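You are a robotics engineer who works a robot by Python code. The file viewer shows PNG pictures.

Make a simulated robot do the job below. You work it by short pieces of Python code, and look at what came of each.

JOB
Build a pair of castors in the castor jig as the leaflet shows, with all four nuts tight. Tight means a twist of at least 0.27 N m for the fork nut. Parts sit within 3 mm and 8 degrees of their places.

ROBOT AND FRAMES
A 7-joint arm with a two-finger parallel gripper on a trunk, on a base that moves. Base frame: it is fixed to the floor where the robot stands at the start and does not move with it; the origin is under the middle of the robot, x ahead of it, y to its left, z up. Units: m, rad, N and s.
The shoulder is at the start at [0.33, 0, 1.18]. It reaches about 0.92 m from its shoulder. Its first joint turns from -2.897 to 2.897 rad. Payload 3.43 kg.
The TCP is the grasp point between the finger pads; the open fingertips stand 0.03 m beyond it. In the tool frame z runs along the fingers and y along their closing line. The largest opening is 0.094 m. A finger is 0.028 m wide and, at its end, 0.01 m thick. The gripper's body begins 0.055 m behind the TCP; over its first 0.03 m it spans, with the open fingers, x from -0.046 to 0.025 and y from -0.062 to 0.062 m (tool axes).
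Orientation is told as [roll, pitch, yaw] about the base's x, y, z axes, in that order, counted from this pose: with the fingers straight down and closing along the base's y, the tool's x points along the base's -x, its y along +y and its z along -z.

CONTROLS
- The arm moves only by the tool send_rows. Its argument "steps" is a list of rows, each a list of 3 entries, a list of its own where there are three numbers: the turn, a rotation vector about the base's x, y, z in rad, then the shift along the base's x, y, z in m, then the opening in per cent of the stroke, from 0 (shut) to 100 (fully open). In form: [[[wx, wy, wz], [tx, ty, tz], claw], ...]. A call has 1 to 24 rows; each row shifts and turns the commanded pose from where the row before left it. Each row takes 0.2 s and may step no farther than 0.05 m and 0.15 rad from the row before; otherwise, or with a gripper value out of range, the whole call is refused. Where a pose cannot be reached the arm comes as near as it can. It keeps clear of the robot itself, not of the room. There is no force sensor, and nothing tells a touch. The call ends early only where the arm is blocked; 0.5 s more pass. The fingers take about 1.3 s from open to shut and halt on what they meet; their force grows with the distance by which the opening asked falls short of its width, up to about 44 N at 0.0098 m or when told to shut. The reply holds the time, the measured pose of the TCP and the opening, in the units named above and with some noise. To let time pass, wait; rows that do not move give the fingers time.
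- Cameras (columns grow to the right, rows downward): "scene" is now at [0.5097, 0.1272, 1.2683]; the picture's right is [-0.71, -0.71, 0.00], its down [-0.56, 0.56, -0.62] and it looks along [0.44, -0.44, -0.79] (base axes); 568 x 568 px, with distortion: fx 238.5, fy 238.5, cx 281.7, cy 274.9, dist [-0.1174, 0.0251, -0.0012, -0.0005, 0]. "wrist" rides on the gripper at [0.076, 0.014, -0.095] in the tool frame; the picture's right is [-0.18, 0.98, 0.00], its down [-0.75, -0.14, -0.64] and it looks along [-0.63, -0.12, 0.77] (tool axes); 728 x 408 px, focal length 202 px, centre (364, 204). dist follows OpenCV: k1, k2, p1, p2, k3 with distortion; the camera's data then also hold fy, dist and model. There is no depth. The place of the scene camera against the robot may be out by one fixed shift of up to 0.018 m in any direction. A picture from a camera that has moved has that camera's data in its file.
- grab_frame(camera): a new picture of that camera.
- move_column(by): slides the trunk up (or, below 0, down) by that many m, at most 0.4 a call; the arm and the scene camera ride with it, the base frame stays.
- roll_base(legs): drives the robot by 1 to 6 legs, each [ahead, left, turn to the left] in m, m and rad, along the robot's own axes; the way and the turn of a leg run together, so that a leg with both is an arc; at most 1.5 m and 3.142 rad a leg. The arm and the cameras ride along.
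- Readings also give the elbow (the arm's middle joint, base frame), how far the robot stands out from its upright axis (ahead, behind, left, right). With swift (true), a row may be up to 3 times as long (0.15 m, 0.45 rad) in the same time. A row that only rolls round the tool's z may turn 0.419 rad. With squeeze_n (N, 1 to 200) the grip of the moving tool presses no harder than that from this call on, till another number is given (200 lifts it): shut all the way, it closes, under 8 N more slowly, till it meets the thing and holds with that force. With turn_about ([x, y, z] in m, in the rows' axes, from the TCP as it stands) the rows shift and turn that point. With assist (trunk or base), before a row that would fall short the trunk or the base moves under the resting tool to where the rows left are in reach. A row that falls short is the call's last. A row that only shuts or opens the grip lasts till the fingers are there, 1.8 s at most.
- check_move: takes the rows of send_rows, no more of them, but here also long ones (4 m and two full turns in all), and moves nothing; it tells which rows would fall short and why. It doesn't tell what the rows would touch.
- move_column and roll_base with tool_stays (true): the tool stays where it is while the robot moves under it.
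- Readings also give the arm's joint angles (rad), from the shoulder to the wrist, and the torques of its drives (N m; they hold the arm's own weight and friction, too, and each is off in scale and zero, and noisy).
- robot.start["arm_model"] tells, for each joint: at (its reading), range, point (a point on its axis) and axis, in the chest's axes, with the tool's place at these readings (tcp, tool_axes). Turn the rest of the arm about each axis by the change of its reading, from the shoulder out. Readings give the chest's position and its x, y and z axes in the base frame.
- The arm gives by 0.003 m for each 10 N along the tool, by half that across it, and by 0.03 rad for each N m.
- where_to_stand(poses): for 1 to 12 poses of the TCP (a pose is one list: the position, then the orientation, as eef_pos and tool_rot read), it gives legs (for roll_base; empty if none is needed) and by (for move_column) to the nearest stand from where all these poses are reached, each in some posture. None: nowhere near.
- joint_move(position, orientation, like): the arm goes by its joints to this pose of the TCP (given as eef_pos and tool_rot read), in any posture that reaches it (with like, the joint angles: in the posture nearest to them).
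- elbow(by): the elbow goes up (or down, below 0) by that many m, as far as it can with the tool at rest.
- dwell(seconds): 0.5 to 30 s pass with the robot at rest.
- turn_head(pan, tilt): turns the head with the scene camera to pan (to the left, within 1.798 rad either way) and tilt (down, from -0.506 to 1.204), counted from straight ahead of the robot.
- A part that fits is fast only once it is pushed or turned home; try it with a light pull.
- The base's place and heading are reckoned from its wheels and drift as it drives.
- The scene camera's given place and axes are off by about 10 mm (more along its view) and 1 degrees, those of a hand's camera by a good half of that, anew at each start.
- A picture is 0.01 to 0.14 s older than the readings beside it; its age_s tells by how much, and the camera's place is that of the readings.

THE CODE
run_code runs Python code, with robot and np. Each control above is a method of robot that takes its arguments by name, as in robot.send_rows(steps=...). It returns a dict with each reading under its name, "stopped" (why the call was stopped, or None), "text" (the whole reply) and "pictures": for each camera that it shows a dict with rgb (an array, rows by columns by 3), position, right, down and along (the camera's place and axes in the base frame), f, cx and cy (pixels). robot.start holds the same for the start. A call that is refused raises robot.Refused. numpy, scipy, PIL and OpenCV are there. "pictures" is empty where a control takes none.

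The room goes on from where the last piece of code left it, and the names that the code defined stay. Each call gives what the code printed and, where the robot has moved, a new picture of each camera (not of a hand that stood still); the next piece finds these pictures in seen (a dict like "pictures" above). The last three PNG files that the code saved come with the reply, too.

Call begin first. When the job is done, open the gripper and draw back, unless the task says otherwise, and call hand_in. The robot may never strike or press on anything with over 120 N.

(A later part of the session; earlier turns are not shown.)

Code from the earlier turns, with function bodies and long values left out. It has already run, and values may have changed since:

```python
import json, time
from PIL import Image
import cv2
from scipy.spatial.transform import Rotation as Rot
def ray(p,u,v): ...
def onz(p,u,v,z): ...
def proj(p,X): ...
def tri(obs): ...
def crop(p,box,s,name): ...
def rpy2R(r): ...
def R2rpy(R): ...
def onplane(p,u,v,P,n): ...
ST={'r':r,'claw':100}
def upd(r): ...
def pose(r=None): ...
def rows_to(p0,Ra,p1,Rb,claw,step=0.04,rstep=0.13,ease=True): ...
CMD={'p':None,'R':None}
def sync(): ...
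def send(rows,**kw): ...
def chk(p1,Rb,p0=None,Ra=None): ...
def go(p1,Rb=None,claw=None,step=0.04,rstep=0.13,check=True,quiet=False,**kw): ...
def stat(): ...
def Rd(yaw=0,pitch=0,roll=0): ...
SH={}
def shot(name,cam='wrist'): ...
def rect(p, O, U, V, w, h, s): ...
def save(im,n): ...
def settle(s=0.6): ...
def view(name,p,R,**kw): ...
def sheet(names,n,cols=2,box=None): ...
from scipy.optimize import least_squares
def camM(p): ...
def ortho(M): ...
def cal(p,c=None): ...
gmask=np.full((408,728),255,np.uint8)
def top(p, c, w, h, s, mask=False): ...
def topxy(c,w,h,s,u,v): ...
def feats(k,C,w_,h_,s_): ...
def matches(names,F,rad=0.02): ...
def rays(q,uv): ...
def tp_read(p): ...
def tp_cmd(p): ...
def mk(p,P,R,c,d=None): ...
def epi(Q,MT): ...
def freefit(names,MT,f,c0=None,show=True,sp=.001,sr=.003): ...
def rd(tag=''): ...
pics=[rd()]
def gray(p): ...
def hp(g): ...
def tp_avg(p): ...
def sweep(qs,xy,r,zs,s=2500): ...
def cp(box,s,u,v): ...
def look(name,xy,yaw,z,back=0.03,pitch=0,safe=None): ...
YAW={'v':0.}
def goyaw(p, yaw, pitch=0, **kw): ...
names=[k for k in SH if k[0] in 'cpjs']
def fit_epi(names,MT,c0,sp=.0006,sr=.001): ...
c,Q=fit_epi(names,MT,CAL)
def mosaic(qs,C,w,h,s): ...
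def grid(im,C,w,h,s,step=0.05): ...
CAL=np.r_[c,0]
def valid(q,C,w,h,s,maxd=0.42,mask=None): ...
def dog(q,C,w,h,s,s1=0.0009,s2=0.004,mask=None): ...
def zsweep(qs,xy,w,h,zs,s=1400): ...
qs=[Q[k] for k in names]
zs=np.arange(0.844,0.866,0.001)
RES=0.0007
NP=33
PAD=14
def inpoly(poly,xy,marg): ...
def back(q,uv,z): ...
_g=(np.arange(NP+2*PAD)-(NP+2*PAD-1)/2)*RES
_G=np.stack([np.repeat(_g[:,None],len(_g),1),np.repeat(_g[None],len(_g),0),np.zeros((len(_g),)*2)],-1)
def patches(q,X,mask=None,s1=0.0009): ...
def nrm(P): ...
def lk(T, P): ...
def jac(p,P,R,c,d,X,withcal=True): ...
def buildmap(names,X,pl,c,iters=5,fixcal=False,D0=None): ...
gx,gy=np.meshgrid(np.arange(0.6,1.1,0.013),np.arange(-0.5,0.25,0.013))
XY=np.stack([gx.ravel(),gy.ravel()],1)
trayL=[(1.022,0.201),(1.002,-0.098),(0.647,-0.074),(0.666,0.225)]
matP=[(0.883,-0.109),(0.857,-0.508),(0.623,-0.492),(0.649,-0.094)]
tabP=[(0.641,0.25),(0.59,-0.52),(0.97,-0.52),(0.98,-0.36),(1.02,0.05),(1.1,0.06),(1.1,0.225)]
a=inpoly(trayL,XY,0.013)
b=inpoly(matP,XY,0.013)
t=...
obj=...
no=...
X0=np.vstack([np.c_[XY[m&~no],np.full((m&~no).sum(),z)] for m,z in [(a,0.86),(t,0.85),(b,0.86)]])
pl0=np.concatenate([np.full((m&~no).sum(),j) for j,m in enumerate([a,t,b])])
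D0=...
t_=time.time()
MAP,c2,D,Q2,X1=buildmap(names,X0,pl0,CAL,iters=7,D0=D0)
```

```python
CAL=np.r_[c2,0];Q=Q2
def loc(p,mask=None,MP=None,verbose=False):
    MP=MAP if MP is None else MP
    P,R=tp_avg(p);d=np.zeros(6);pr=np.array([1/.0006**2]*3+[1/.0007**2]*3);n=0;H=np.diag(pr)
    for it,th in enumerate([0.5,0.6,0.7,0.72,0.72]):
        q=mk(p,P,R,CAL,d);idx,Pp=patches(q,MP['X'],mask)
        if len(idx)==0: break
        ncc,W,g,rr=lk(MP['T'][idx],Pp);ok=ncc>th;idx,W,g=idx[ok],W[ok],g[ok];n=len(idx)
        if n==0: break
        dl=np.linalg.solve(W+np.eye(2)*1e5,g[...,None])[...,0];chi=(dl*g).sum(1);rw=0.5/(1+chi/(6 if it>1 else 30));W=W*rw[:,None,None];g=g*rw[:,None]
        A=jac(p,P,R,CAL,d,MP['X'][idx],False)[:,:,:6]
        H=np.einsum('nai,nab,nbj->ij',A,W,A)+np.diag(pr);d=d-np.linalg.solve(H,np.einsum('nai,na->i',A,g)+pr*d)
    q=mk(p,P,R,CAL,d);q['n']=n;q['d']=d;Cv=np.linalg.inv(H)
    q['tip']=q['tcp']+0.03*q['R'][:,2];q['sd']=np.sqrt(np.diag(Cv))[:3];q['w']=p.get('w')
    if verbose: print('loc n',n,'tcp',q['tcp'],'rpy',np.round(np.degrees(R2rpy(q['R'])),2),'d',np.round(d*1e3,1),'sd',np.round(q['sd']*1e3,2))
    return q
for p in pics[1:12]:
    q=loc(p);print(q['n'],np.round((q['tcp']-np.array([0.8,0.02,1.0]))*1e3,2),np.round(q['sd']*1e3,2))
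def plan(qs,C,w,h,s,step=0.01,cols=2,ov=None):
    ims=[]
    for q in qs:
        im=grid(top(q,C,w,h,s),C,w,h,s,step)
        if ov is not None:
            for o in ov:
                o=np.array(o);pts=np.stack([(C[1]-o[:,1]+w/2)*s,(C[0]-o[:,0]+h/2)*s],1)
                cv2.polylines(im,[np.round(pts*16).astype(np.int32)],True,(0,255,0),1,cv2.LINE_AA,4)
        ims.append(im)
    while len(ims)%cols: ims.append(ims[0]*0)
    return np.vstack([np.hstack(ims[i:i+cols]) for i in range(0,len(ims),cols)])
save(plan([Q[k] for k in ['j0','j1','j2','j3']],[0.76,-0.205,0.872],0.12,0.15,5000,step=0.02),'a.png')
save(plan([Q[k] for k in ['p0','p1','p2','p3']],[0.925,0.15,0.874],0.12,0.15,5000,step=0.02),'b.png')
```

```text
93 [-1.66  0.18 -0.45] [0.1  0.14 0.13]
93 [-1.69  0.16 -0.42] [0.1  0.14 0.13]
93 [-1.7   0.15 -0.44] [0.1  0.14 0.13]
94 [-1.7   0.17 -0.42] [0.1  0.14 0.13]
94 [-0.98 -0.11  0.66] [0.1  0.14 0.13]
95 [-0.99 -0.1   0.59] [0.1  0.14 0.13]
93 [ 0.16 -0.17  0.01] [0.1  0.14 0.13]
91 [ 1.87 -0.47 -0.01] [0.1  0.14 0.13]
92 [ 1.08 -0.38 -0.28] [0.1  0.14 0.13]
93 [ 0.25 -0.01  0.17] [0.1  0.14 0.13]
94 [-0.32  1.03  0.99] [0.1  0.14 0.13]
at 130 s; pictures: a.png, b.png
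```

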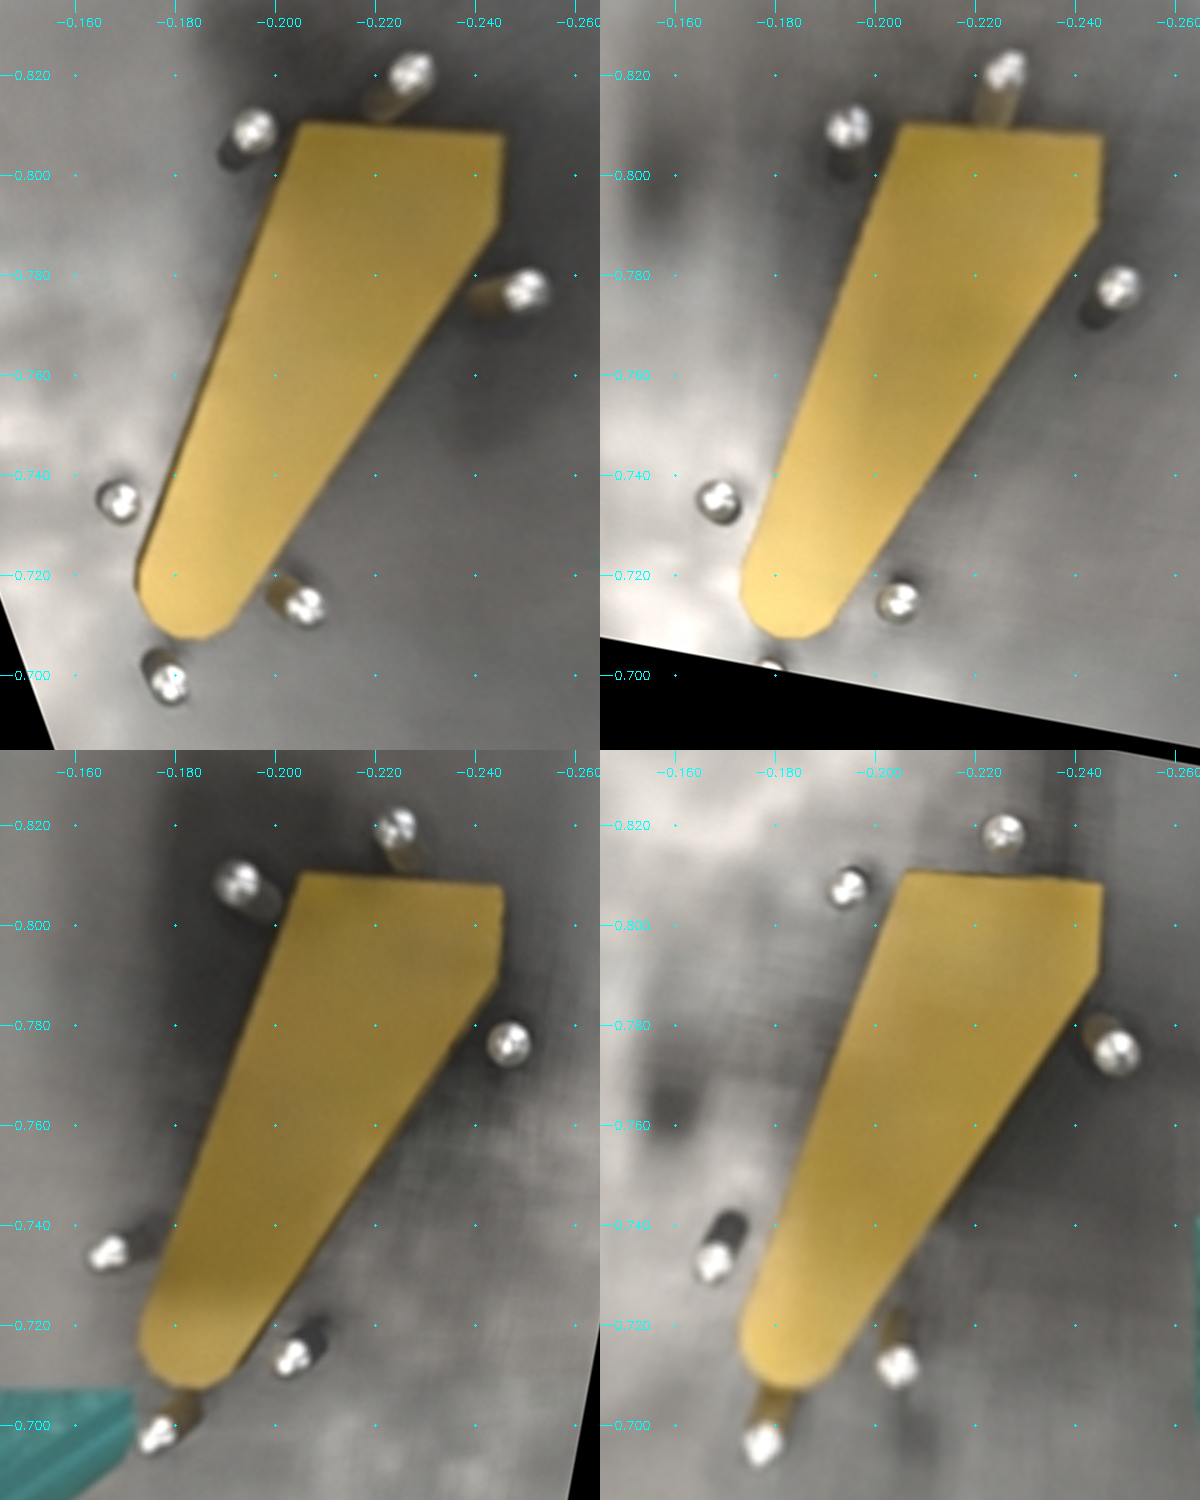

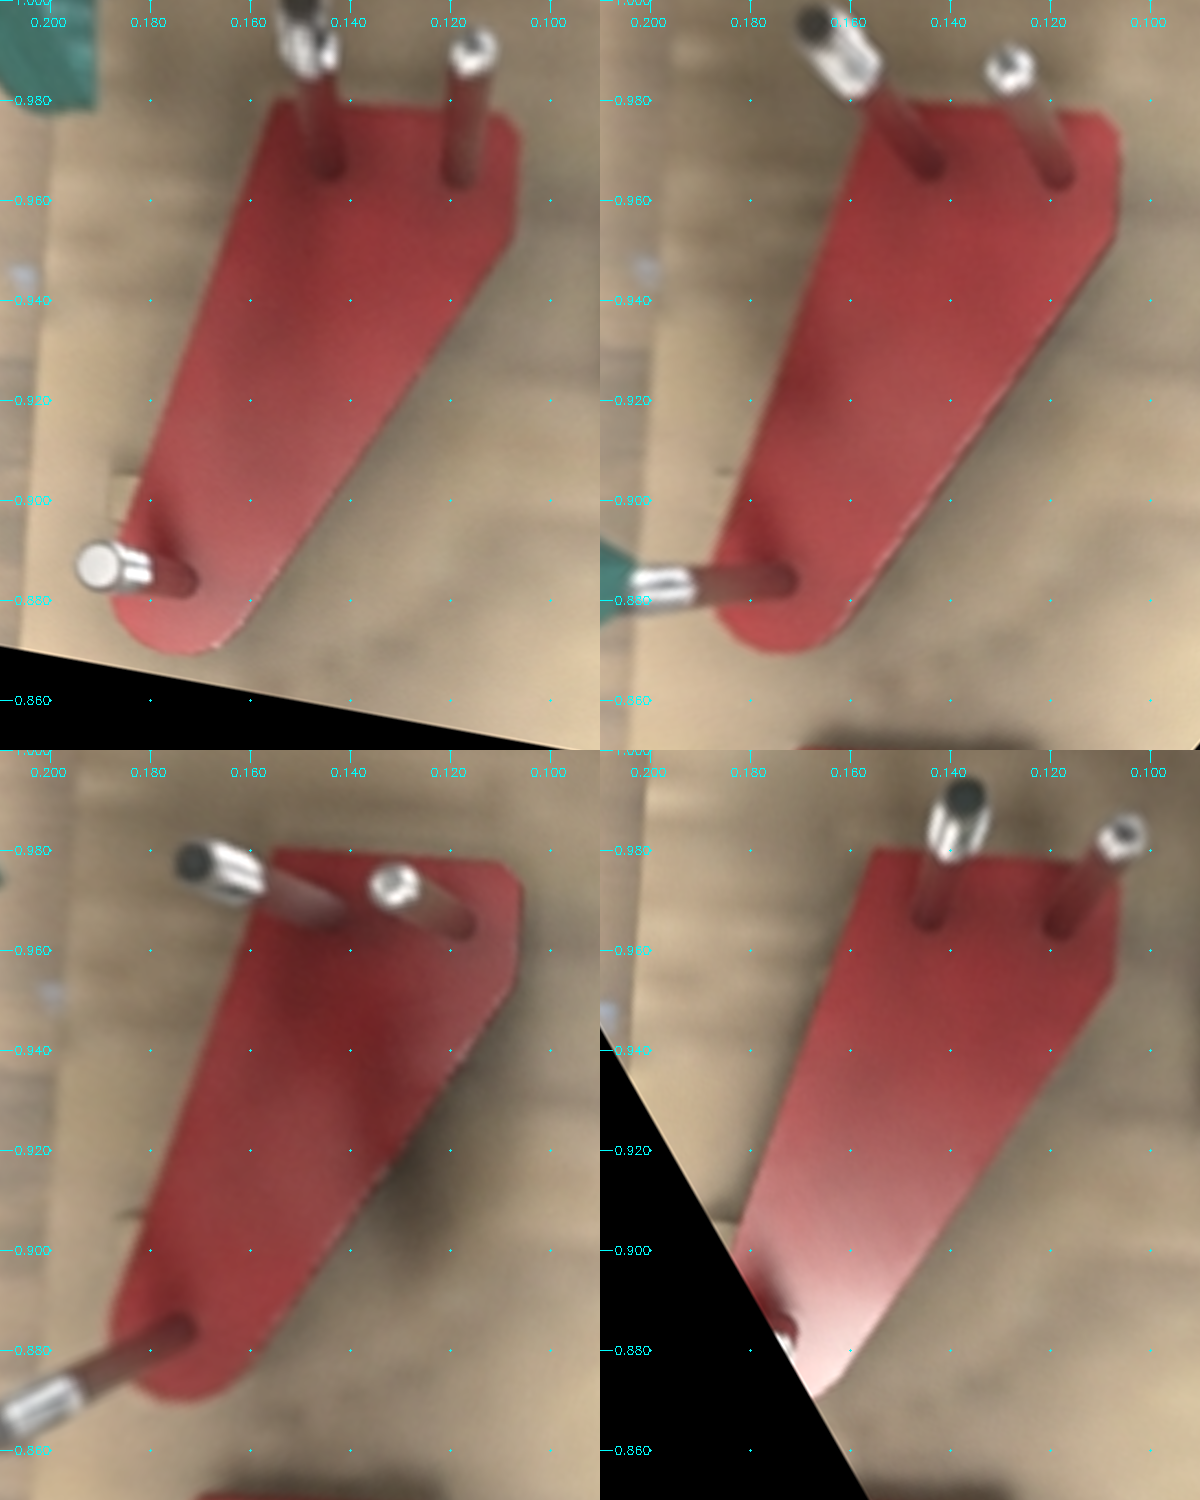

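```python
from scipy.ndimage import map_coordinates,gaussian_filter1d
def chan(q,kind):
    im=q['rgb'].astype(np.float32)+8;r,g,b=im[...,0],im[...,1],im[...,2]
    return {'red':r-1.22*g,'yel':(r+g)/2-b*1.1,'lum':(r+g+b)/3,'dark':-(r+g+b)/3,'blue':b-0.8*r,'teal':g-r}[kind]
def edgeoff(q,ch,P,N,rng,mask=None,sg=0.0004,sign=1):
    # offsets along N of the strongest fall of ch (inside high, outside low)
    ts=np.arange(-rng,rng+1e-9,0.0001);G=P[:,None]+ts[None,:,None]*N[:,None]
    uv=proj(q,G.reshape(-1,3)).reshape(len(P),len(ts),2)
    v=map_coordinates(ch,[uv[...,1],uv[...,0]],order=3,mode='nearest');mk_=map_coordinates(gmask if mask is None else mask,[uv[...,1],uv[...,0]],order=0,cval=0).min(1)>0
    d=-gaussian_filter1d(v,sg/0.0001,axis=1,order=1,mode='nearest')*10
    d=abs(d) if sign==0 else d*sign
    j=d.argmax(1);st=d.max(1);ok=mk_&(j>1)&(j<len(ts)-2)
    return ts[j],st*ok
def R2(a): return np.array([[np.cos(a),-np.sin(a),0],[np.sin(a),np.cos(a),0],[0,0,1]])
def seg(a,b,m=0.003,st=0.002):
    a,b=np.array(a),np.array(b);L=np.linalg.norm(b-a);t=(b-a)/L;s=np.arange(m,L-m+1e-9,st)
    return np.c_[a+s[:,None]*t,0*s],np.tile([t[1],-t[0],0],(len(s),1))
def arc(c,r,a0=0,a1=360,n=36,inner=False):
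    a=np.radians(np.linspace(a0,a1,n,endpoint=False));N=np.c_[np.cos(a),np.sin(a),0*a]
    return np.r_[c,0]+r*N,(-N if inner else N)
def platemodel(ins=0):
    r=0.014-ins;A=np.array([0.097,-0.013]);B=np.array([0.073,-0.063])
    def tang(P,sg):
        d=np.linalg.norm(P);a=np.arctan2(P[1],P[0])+sg*np.arccos(0.014/d);return a,np.array([np.cos(a),np.sin(a)])
    a1,n1=tang(A,1);a2,n2=tang(B,-1)
    parts=[seg(A,0.014*n1,0.006),arc((0,0),0.014,np.degrees(a1),np.degrees(a2)+360,20),seg(0.014*n2,B,0.006),seg(B,(0.093,-0.063),0.005),seg((0.097,-0.059),A,0.006)]
    return [(P-ins*N,N) for P,N in parts]
def fitmodel(qs,parts,x0,kind,th=0,rngs=(0.003,0.0015,0.001),fitz=True,grow=False,mask=None,minst=4,verbose=True,sign=1,farside=False,zsig=0.002):
    # x = x,y,z(top),angle,grow ; th = thickness whose side has the top's colour
    P=np.vstack([p for p,n in parts]);N=np.vstack([n for p,n in parts]);pid=np.concatenate([np.full(len(p),i) for i,(p,n) in enumerate(parts)])
    x=np.r_[x0,0.][:5].astype(float);z0=x[2];chs=[chan(q,kind) for q in qs]
    for rng in rngs:
        A=[];b=[];ids=[]
        for q,ch in zip(qs,chs):
            Nw=N@R2(x[3]).T;Pr=(P+x[4]*N)@R2(x[3]).T;Pw=Pr+x[:3];dv=q['position']-Pw;face=(Nw*dv).sum(1)>0
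            Pw[face,2]-=th;o,st=edgeoff(q,ch,Pw,Nw,rng,q.get('mask',mask),sign=sign);ok=st>minst
            if farside: ok&=~face
            if ok.sum()<3: continue
            ok&=st>0.35*np.median(st[ok])
            A.append(np.c_[Nw[:,:2],-(Nw*dv).sum(1)/dv[:,2],Nw[:,1]*Pr[:,0]-Nw[:,0]*Pr[:,1],np.ones(len(P))][ok]);b.append(o[ok]);ids.append(pid[ok])
        A=np.vstack(A);b=np.concatenate(b);ids=np.concatenate(ids);w=np.ones(len(b));pr=np.array([1e-6,1e-6,(0.0006/zsig)**2 if fitz else 1e6,1e-8,1e-6 if grow else 1e6])
        for it in range(8):
            d=np.linalg.solve((A*w[:,None]).T@A+np.diag(pr),(A*w[:,None]).T@b-pr*np.array([0,0,x[2]-z0,0,0]));e=b-A@d;w=1/(1+(e/max(0.0002,rng/6))**2)
        x+=d
    if verbose: print('fit',x[:3],'ang %.2f grow %.2f'%(np.degrees(x[3]),x[4]*1e3),'n',len(b),'med %.2f'%(np.median(abs(e))*1e3),'parts',[round(float(np.median(e[ids==i]))*1e3,2) if (ids==i).any() else None for i in range(len(parts))])
    return x
allq=[Q[k] for k in names]
near=lambda xy,d=0.3:[q for q in allq if np.linalg.norm(q['position']-np.r_[xy,0.87])<d]
PL=fitmodel([Q[k] for k in ['p0','p1','p2','p3','c2','c5','c6']],platemodel(),[0.8836,0.1736,0.874,np.radians(-3.1)],'red',th=0.004,grow=True)
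TP=fitmodel(near((0.79,0.17)),platemodel(),[0.752,0.197,0.874,np.radians(-3.1)],'red',th=0.004,grow=True)
JL=fitmodel([Q[k] for k in ['j0','j1','j2','j3']],platemodel(0.004),[0.7178,-0.183,0.872,np.radians(-3.9)],'yel',th=0.0,grow=True,farside=True)
def pv(C,w,h,s,k,u,v,col=0,row=0):
    X=topxy(C,w,h,s,u-col*int(w*s),v-row*int(h*s));return (Q[k] if isinstance(k,str) else k,*proj(Q[k] if isinstance(k,str) else k,X)[0])
a_=([0.76,-0.205,0.872],0.12,0.15,5000)
for pts in [[(413,73),(1007,70),(397,825),(1003,833)],[(254,131),(850,125),(238,882),(849,887)],[(528,288),(1121,286),(509,1043),(1117,1053)],[(120,501),(719,501),(107,1253),(714,1264)],[(305,607),(900,603),(292,1358),(898,1368)],[(170,684),None,(156,1435),(763,1446)]]:
    X,e=tri([pv(*a_,'j%d'%i,*p,i%2,i//2) for i,p in enumerate(pts) if p]);print(X,e,(X-JL[:3])@R2(JL[3]))
a_=([0.925,0.15,0.874],0.12,0.15,5000)
for pts in [[(302,3),(813,26),(193,862),(966,796)],[(477,46),(1011,63),(390,884),(1126,832)]]:
    X,e=tri([pv(*a_,'p%d'%i,*p,i%2,i//2) for i,p in enumerate(pts) if p]);print(X,e,(X-PL[:3])@R2(PL[3]))
X,e=tri([pv(*a_,'p0',98,566),(Q['c6'],*cp((130,0),4,505,625)),(Q['c5'],*cp((190,60),4,552,546))]);print(X,e,(X-PL[:3])@R2(PL[3]))
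```

```text
fit [0.8835 0.1737 0.8742] ang -2.74 grow 0.20 n 790 med 0.10 parts [-0.0, -0.0, 0.0, -0.1, 0.01]
fit [0.7535 0.1914 0.8744] ang -3.03 grow -0.15 n 561 med 0.10 parts [-0.02, 0.13, -0.11, 0.01, 0.06]
fit [ 0.7174 -0.1835  0.8721] ang -1.87 grow -0.14 n 390 med 0.13 parts [-0.21, 0.22, -0.01, -0.08, 0.09]
[ 0.8185 -0.2254  0.8767] [0.0002, 0.0002, 0.0002, 0.0002] [ 0.1024 -0.0386  0.0046]
[ 0.8076 -0.1947  0.8763] [0.0002, 0.0002, 0.0006, 0.0006] [ 0.0905 -0.0083  0.0042]
[ 0.7761 -0.2472  0.8778] [0.0005, 0.0003, 0.0003, 0.0] [ 0.0607 -0.0618  0.0057]
[ 0.7348 -0.1688  0.8763] [0.0006, 0.0006, 0.0003, 0.0003] [0.0169 0.0152 0.0042]
[ 0.7145 -0.2047  0.8764] [0.0002, 0.0001, 0.0001, 0.0002] [-0.0023 -0.0213  0.0043]
[ 0.6996 -0.1784  0.8768] [0.0002, 0.0001, 0.0003] [-0.018   0.0045  0.0047]
[0.9669 0.1443 0.9311] [0.0007, 0.0003, 0.0004, 0.0003] [ 0.0847 -0.0254  0.0569]
[0.9655 0.1179 0.9216] [0.0004, 0.0004, 0.0005, 0.0001] [ 0.0845 -0.0518  0.0474]
[0.8839 0.1742 0.9303] [0.0002, 0.0005, 0.0005] [0.0003 0.0005 0.0561]
at 130 s; pictures: none, as the robot has not moved
```

```python
def outline():
    ps=platemodel();a=ps[1][0]
    return np.array([(0.097,-0.013,0),*arc((0,0),0.014,73,238,30)[0],(0.073,-0.063,0),(0.093,-0.063,0),(0.097,-0.059,0)])
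OUT=outline()
def sdist(P): return np.array([-cv2.pointPolygonTest((OUT[:,:2]*1e4).astype(np.float32),(float(p[0]*1e4),float(p[1]*1e4)),True)/1e4 for p in P])
def nest(pins,x0):
    s=least_squares(lambda x:(sdist((np.c_[pins,0*pins[:,0]]-np.r_[x[:2],0])@R2(x[2]))-x[3])*1e3,np.r_[x0[:2],x0[3],0.005],diff_step=None,x_scale=0.001,jac='3-point',method='trf')
    print(s.x,np.degrees(s.x[2]),s.fun);return s.x
pinsL=np.array([(0.8185,-0.2254),(0.8076,-0.1947),(0.7761,-0.2472),(0.7348,-0.1688),(0.7145,-0.2047),(0.6996,-0.1784)])
from scipy.optimize import minimize
def nest(pins,x0):
    f=lambda x:(sdist((np.c_[pins,0*pins[:,0]]-np.r_[x0[:2]+x[:2]*1e-3,0])@R2(x0[3]+x[2]*0.01))*1e3-x[3])
    s=minimize(lambda x:(f(x)**2).sum(),[0.1,0.1,0.1,5],method='Powell');x=s.x
    print(x0[:2]+x[:2]*1e-3,np.degrees(x0[3]+x[2]*0.01),x[3],f(x));return np.r_[x0[:2]+x[:2]*1e-3,0.876,x0[3]+x[2]*0.01]
NL=nest(pinsL,JL)
def tow(x,P): return np.atleast_2d(P)@R2(x[3]).T+x[:3]
save(plan([Q[k] for k in ['j0','j3']],[0.76,-0.205,0.8765],0.12,0.15,5000,step=0.02,ov=[tow(NL,OUT)]),'a.png')
# finger model over the picture, in the tool frame
def fingers(q,w,box=(250,100,520,260),s=5):
    im=np.array(Image.fromarray(q['rgb']).crop(box).resize(((box[2]-box[0])*s,(box[3]-box[1])*s),Image.BICUBIC))
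    for sg in (-1,1):
        for L in ([(-.014,sg*w/2,0),(-.014,sg*w/2,.03),(.014,sg*w/2,.03),(.014,sg*w/2,0)],[(.014,sg*w/2,.03),(.014,sg*(w/2+.01),.03),(-.014,sg*(w/2+.01),.03),(-.014,sg*w/2,.03)]):
            uv=(proj(q,np.array(L)@q['R'].T+q['tcp'])+0.5-box[:2])*s-0.5
            cv2.polylines(im,[np.round(uv*16).astype(np.int32)],False,(255,0,0),1,cv2.LINE_AA,4)
    return im
save(fingers(Q['j2'],0.094),'b.png')
```

```text
[ 0.7182 -0.1837] -2.879188753906101 5.000189171773881 [ 0.2652 -0.7306 -0.6365  0.4139  0.3493  0.3381]
at 130 s; pictures: a.png, b.png
```

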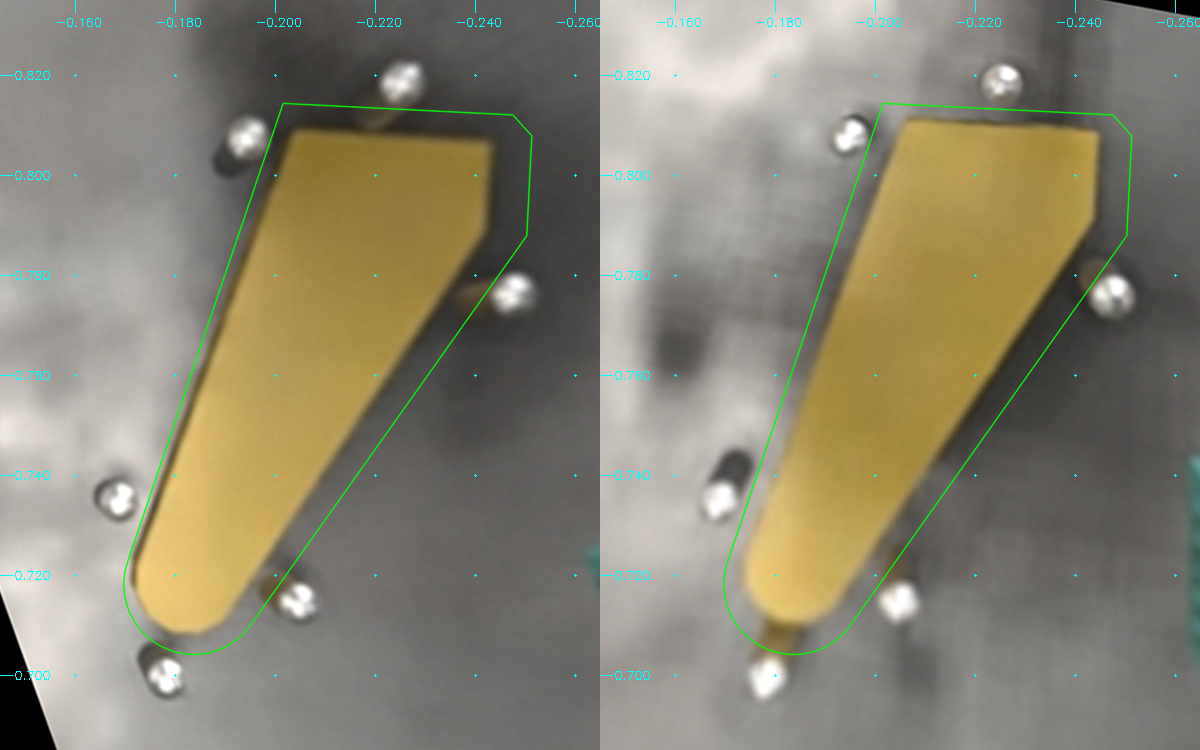

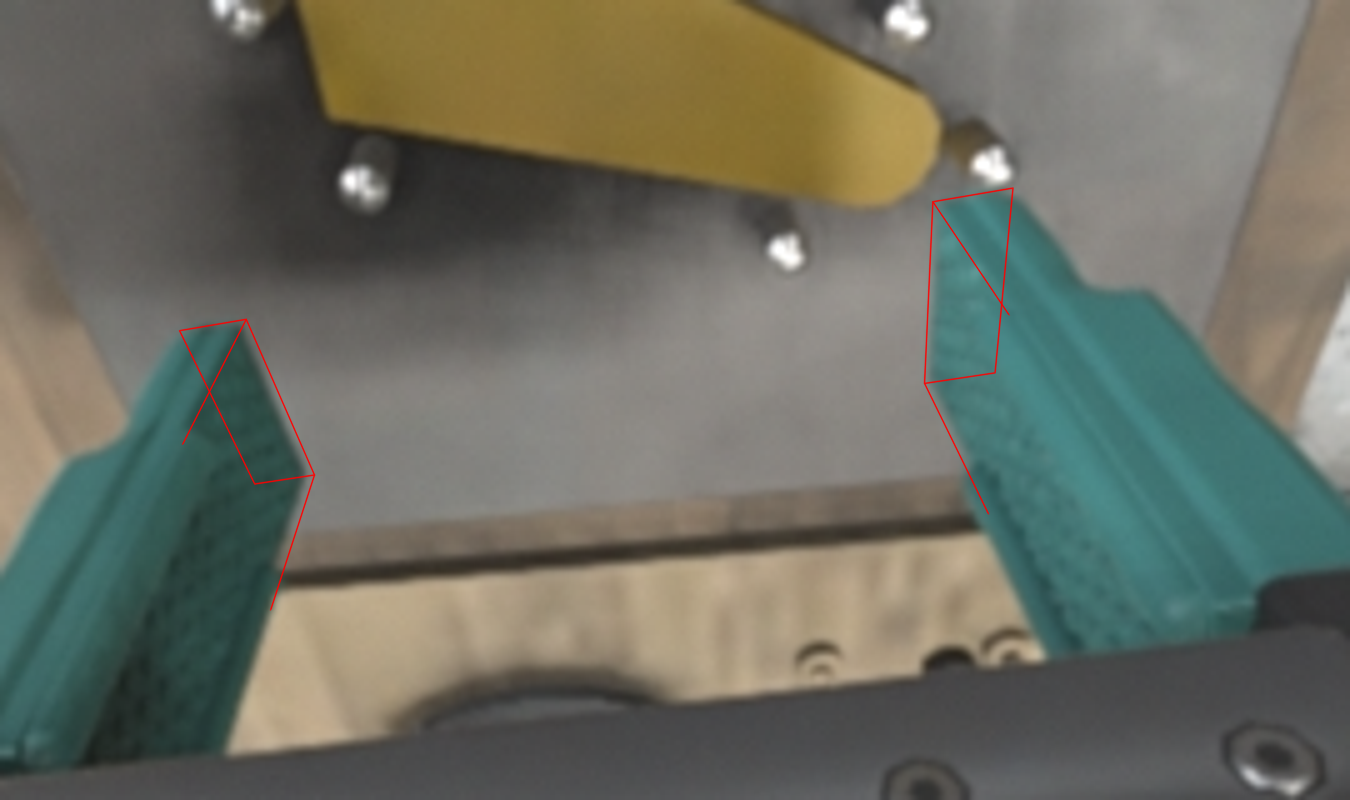

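```python
OFF={'p':np.array([0,-0.001,0.002]),'w':np.zeros(3)};TG={};NSH=[0]
def pct(w): return float(np.clip(w/0.094*100,0,100))
def see(name=None,verbose=False):
    NSH[0]+=1;name=name or 'n%d'%NSH[0];p=shot(name);q=loc(p,verbose=verbose);q['name']=name;Q[name]=q;ST['q']=q;return q
def mv(tip,yaw=None,pitch=None,roll=None,claw=None,step=0.03,rstep=0.13,wait=0.6,**kw):
    # tip: the middle between the finger ends, in the map's frame
    yaw=YAW['v'] if yaw is None else yaw;pitch=TG.get('pitch',0) if pitch is None else pitch;roll=TG.get('roll',0) if roll is None else roll
    tip=np.array(tip,float);y0=YAW['v'];n=max(1,int(np.ceil(abs(yaw-y0)/120)));p0=CMD['p'].copy()
    Rt=Rd(yaw,pitch,roll);p1=tip-0.03*Rt[:,2]-OFF['p']
    for i in range(1,n+1):
        y=y0+(yaw-y0)*i/n
        r=go(p0+(p1-p0)*i/n,Rot.from_rotvec(-OFF['w']).as_matrix()@Rd(y,pitch,roll),claw=claw,step=step,rstep=rstep,quiet=True,**kw);YAW['v']=y
        if r['stopped']: raise Exception('stopped: '+str(r['stopped']))
    TG.update(tip=tip,R=Rt,pitch=pitch,roll=roll)
    if wait: settle(wait)
def err(q): return q['tip']-TG['tip'],Rot.from_matrix(q['R']@TG['R'].T).as_rotvec()
def rep(q,tag=''):
    e,w=err(q);print(tag,q['name'],'n',q['n'],'tip',q['tip'],'err',np.round(e*1e3,2),'rot',np.round(w*1e3,1),'sd',np.round(q['sd']*1e3,2),'w',ST['r']['gripper_width'])
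def servo(tip=None,yaw=None,tol=0.0004,tolz=0.0006,tolr=0.004,n=6,zfix=True,quiet=False,**kw):
    if tip is not None: mv(tip,yaw,**kw)
    for i in range(n):
        q=see();e,w=err(q)
        if not zfix: e[2]=0
        if (np.hypot(*e[:2])<tol and abs(e[2])<tolz and abs(w).max()<tolr) or i==n-1: break
        assert np.linalg.norm(e)<0.008,('large error',e)
        g=0.9 if i==0 else 0.65
        OFF['p']=OFF['p']+g*e
        if abs(w).max()>tolr*0.6: OFF['w']=OFF['w']+0.7*w
        mv(TG['tip'],check=False)
    if not quiet: rep(q,'servo%d'%i)
    return q
def grip(w,sq=None,wait=0.5):
    kw={} if sq is None else dict(squeeze_n=sq)
    r=send([[[0,0,0],[0,0,0],pct(w)]],**kw);settle(wait);print('grip',ST['r']['gripper_width']);return ST['r']['gripper_width']
def here(): return TG['tip'].copy()
def up(z,**kw): mv(np.r_[here()[:2],z],**kw)
def zoom(q=None,box=(264,60,484,240),s=5,name='a.png',ov=None,ret=False):
    q=q or ST['q'];im=np.array(Image.fromarray(q['rgb']).crop(box).resize((int((box[2]-box[0])*s),int((box[3]-box[1])*s)),Image.BICUBIC))
    for o in ov or []:
        uv=(proj(q,o)+0.5-box[:2])*s-0.5;cv2.polylines(im,[np.round(uv*16).astype(np.int32)],True,(0,255,0),1,cv2.LINE_AA,4)
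    if ret: return im
    save(im,name)
def circ(c,r,n=40): return np.array(c)+arc((0,0),r,n=n)[0]
TG.update(tip=CMD['p']-[0,0,0.03],pitch=0,roll=0)
r=upd(robot.elbow(by=0.08));print(r['elbow'],r['joint angles'])
up(0.97)
BIS=np.radians(-24.1);GS=np.array([np.cos(BIS),np.sin(BIS),0])
g=tow(PL,0.047*GS)[0];yw=np.degrees(PL[3]+BIS);print(g,yw)
servo([g[0],g[1],0.96],yw,claw=pct(0.068))
q=servo([g[0],g[1],0.90],yw);stat();print(ST['r']['elbow'])
zoom(box=(230,0,530,250),s=4,ov=[tow(PL,OUT)])
```

```text
[0.6983, -0.3028, 1.2058] [0.775, 1.253, -2.066, 2.443, 0.99, -1.522, 1.765]
[0.9255 0.1525 0.8742] -26.835650140994847
servo4 n5 n 57 tip [0.9257 0.1528 0.9604] err [0.19 0.29 0.45] rot [0.3 0.  1.6] sd [0.13 0.16 0.13] w 0.068
servo5 n11 n 22 tip [0.9261 0.1524 0.9005] err [ 0.6  -0.04  0.54] rot [-0.5  0.1  2. ] sd [0.14 0.26 0.32] w 0.068
t 145.8 p [0.9266 0.1537 0.93  ] err mm [-0.1 -0.3  0.8] rpy [0.0, 0.0, -0.466] rerr [-0.    -0.004  0.006] w 0.068 q [0.297, 1.197, -1.733, 1.614, 1.185, -1.436, 1.843]
[0.7665, -0.1441, 1.1952]
at 146 s; pictures: scene, wrist, a.png
```

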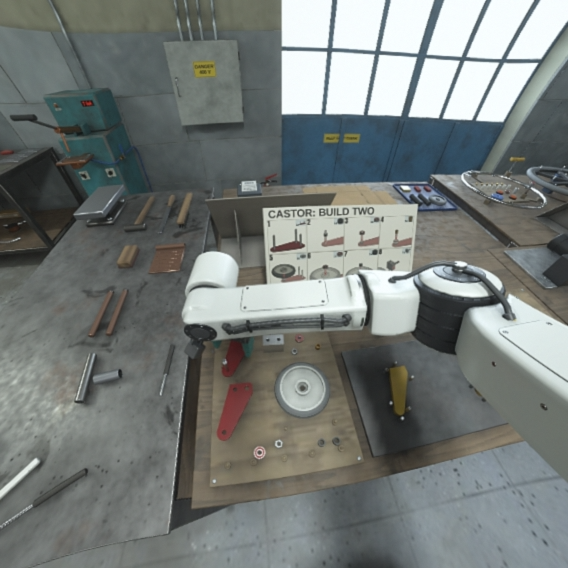

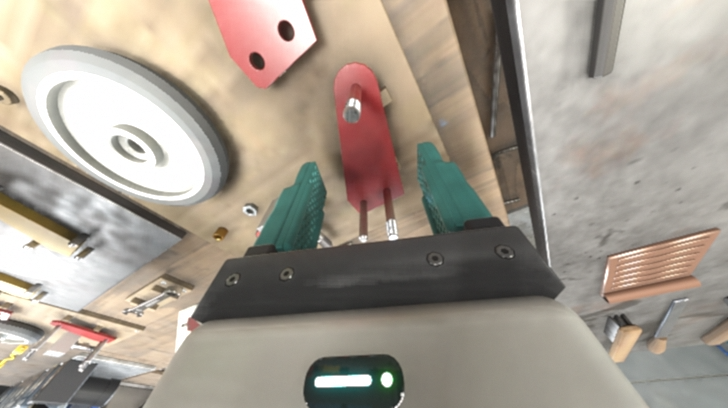

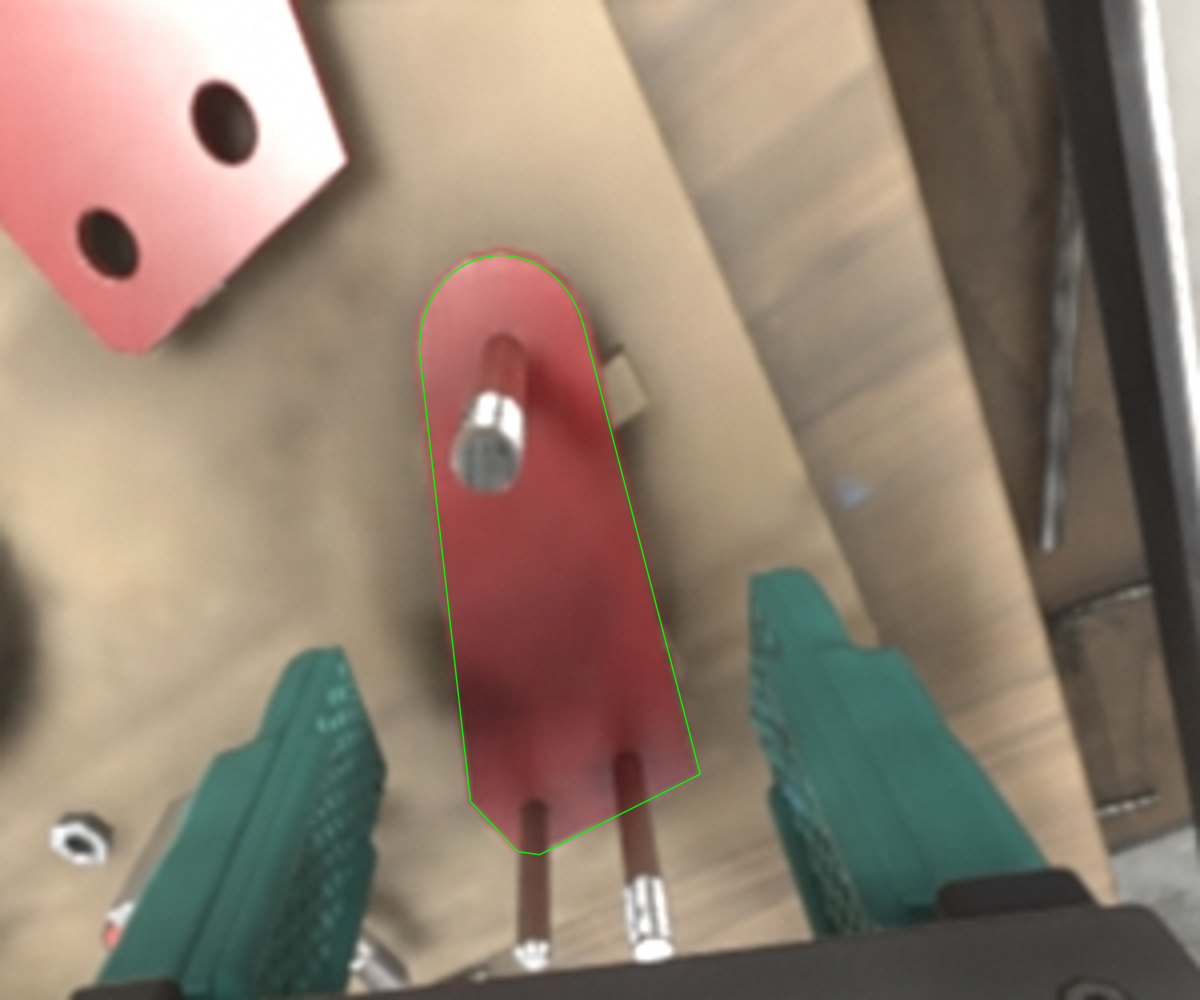

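```python
for u,v in [(622,345),(646,405),(682,655),(685,680)]:
    X=onz(q,*cp((230,0),4,u,v),0.870);l=(X-PL[:3])@R2(PL[3]);print(l,l@R2(BIS))
save(plan([q,Q['p1'],Q['p2'],Q['p3']],[0.925,0.15,0.870],0.10,0.12,6000,step=0.02),'a.png')
```

```text
[ 0.0107  0.0172 -0.0042] [ 0.0027  0.02   -0.0042]
[ 0.0212  0.0159 -0.0042] [ 0.0128  0.0232 -0.0042]
[ 0.0691 -0.0023 -0.0042] [ 0.064   0.0261 -0.0042]
[ 0.075  -0.0047 -0.0042] [ 0.0703  0.0264 -0.0042]
at 146 s; pictures: a.png
```

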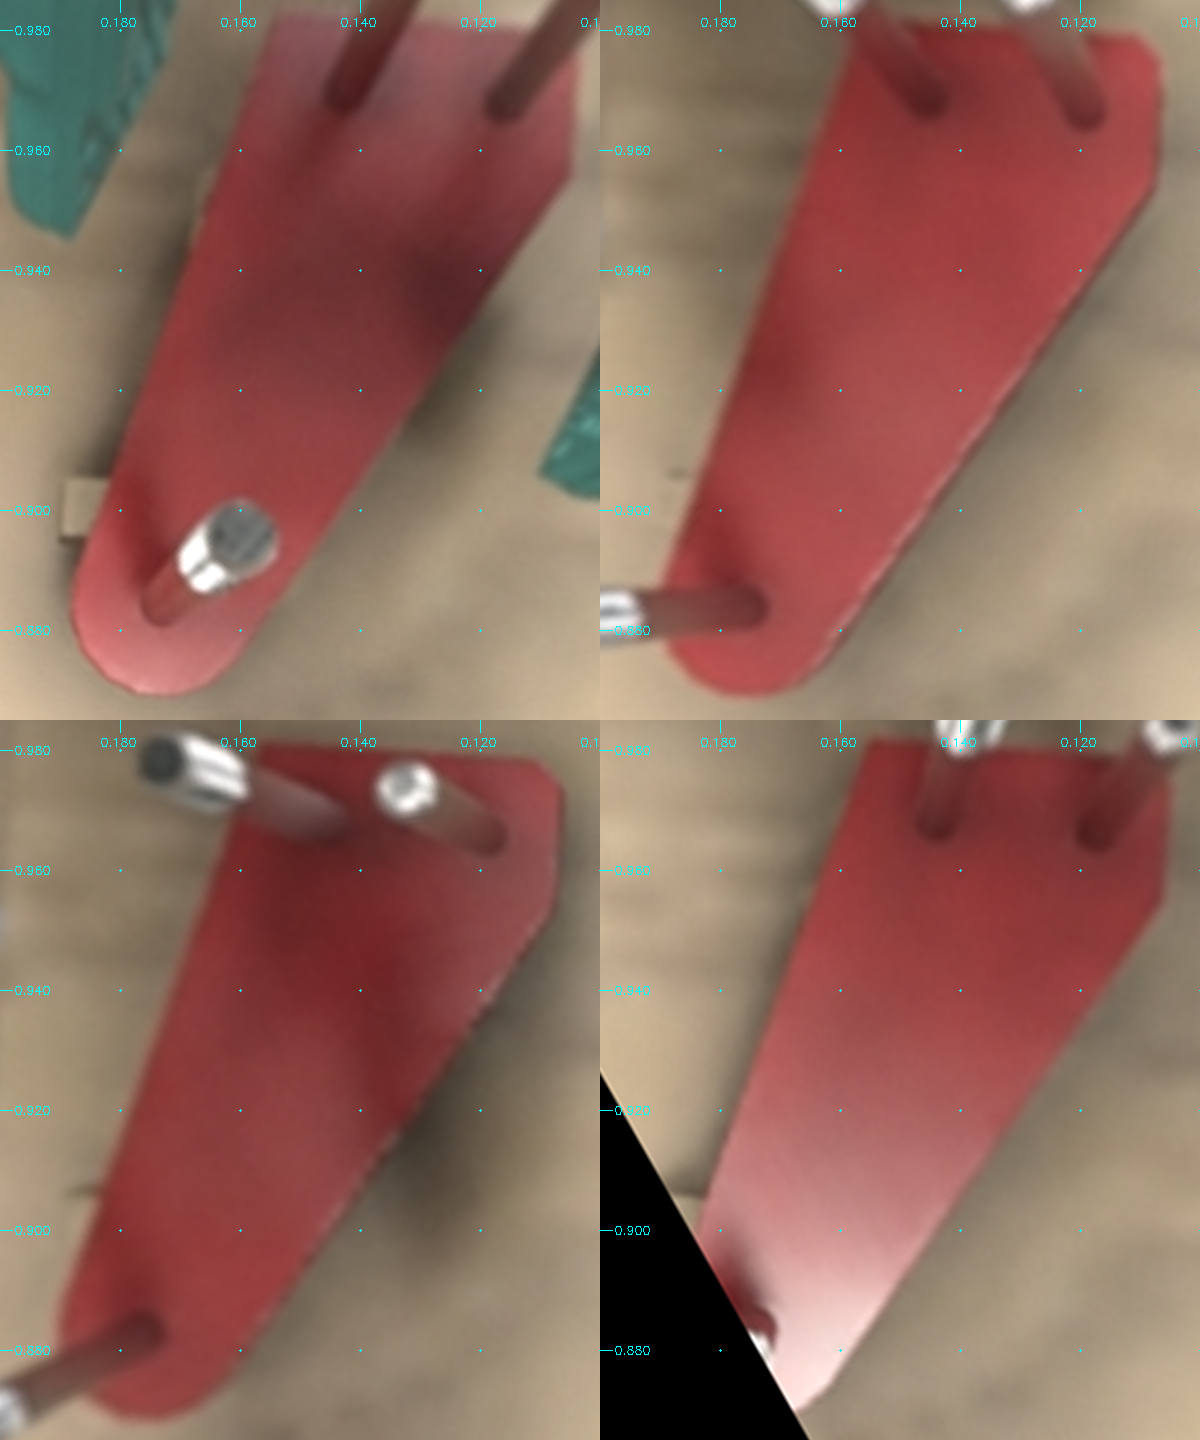

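```python
g=tow(PL,0.043*GS)[0]
servo([g[0],g[1],0.880],yw,n=3,tol=0.0006)
q=servo([g[0],g[1],0.8665],yw,n=3,tol=0.0007,step=0.01)
grip(0,sq=35)
q1=see();rep(q1)
up(0.885,step=0.008);q2=see();rep(q2)
def totool(q,X): return (np.atleast_2d(X)-q['tcp'])@q['R']
def fromtool(q,X): return np.atleast_2d(X)@q['R'].T+q['tcp']
save(np.hstack([zoom(q1,(280,40,460,250),4,ov=[tow(PL,OUT)],ret=True),zoom(q2,(280,40,460,250),4,ov=[fromtool(q2,totool(q1,tow(PL,OUT)))],ret=True)]),'a.png')
```

```text
servo2 n14 n 11 tip [0.9222 0.1538 0.8797] err [ 0.3  -0.52 -0.26] rot [-0.2 -1.2  2. ] sd [0.17 0.32 0.35] w 0.068
servo2 n17 n 8 tip [0.9222 0.1539 0.8658] err [ 0.31 -0.39 -0.73] rot [-1.4 -0.6  0.8] sd [0.2  0.37 0.43] w 0.068
grip 0.0445
 n18 n 7 tip [0.9224 0.1534 0.8656] err [ 0.47 -0.89 -0.89] rot [-0.9  0.8  1. ] sd [0.21 0.37 0.45] w 0.0445
 n19 n 14 tip [0.923  0.1542 0.8845] err [ 1.07 -0.09 -0.55] rot [0.3 0.3 1.7] sd [0.15 0.29 0.31] w 0.0445
at 156 s; pictures: scene, wrist, a.png
```

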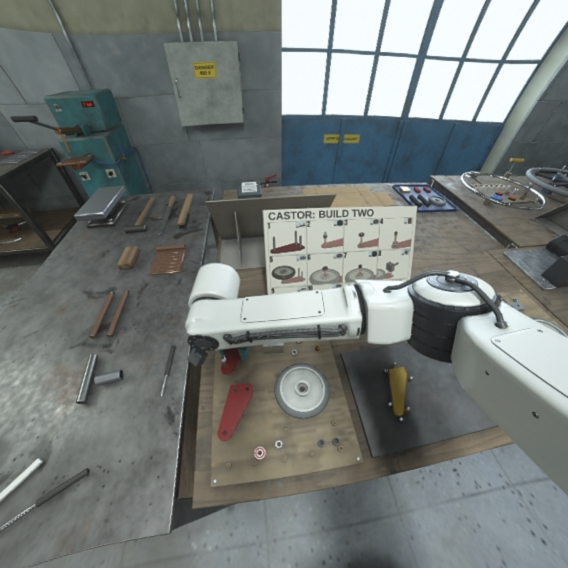

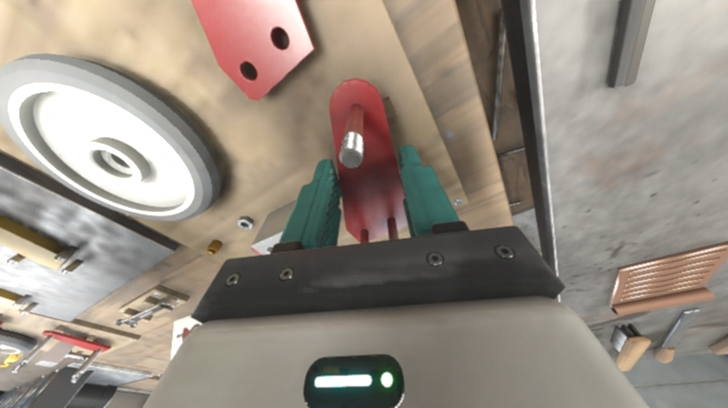

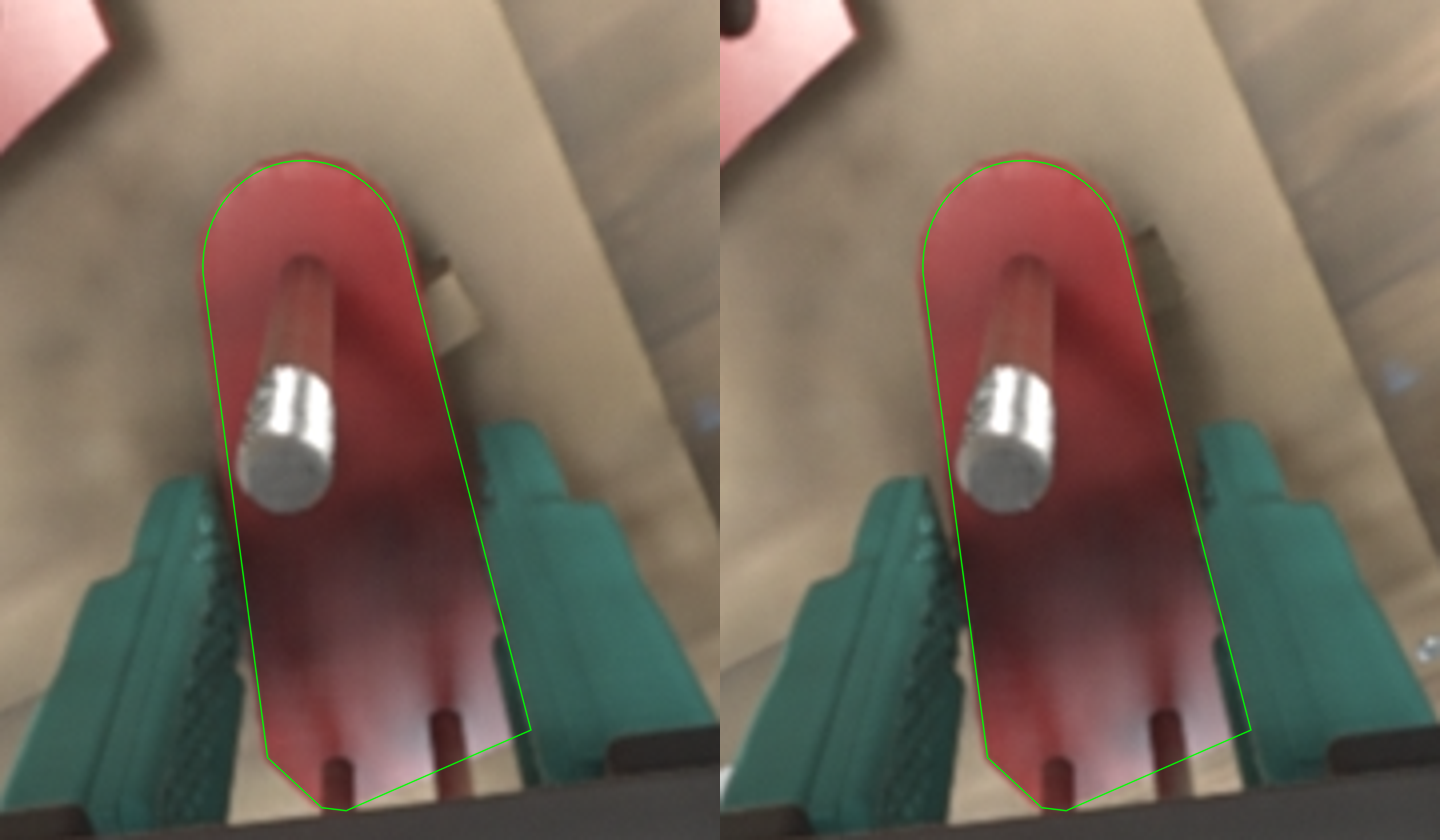

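```python
def heldplate(q,xw,ztool):
    qq=dict(q);m=gmask.copy();m[:]=255;m[238:]=0;teal=cv2.dilate((chan(q,'teal')>12).astype(np.uint8),np.ones((5,5)));m[teal>0]=0;qq['mask']=m
    return fitmodel([qq],platemodel(-0.0003),xw,'red',th=0.004,fitz=False,minst=2)
xw=np.r_[fromtool(q2,totool(q1,PL[:3]))[0],PL[3]]
xh=heldplate(q2,xw,0);print(xw,xh)
HO=totool(q2,xh[:3])[0];HA=np.degrees(xh[3]-R2rpy(q2['R'])[2]);print(HO,HA)
def tipfor(target,yaw,held):
    # finger-end position that puts the held point (tool frame) at target
    R=Rd(yaw,TG.get('pitch',0),TG.get('roll',0));return np.array(target)-R@np.array(held)+0.03*R[:,2]
up(0.94)
yj=np.degrees(NL[3])-HA;tj=tipfor(NL[:3],yj,HO);print(yj,tj)
mv(np.r_[tj[:2],0.94],yj)
q=servo(tj+[0,0,0.018],yj)
zoom(q,(260,20,480,250),5,ov=[fromtool(q,totool(q2,tow(xh,OUT)))]+[circ([*p,0.8765],0.004) for p in pinsL])
```

```text
fit [0.884  0.1742 0.8931] ang -2.73 grow 0.00 n 75 med 0.08 parts [0.23, -0.02, 0.07, -0.02, None]
[ 0.8841  0.1745  0.8931 -0.0477] [ 0.884   0.1742  0.8931 -0.0476  0.    ]
[0.0438 0.0003 0.0214] 24.007868417061992
-26.88705717096809 [ 0.7571 -0.2037  0.8674]
servo5 n25 n 22 tip [ 0.7574 -0.2035  0.8856] err [0.3  0.23 0.21] rot [-0.4 -1.8 -0.8] sd [0.35 0.22 0.31] w 0.0445
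at 168 s; pictures: scene, wrist, a.png
```

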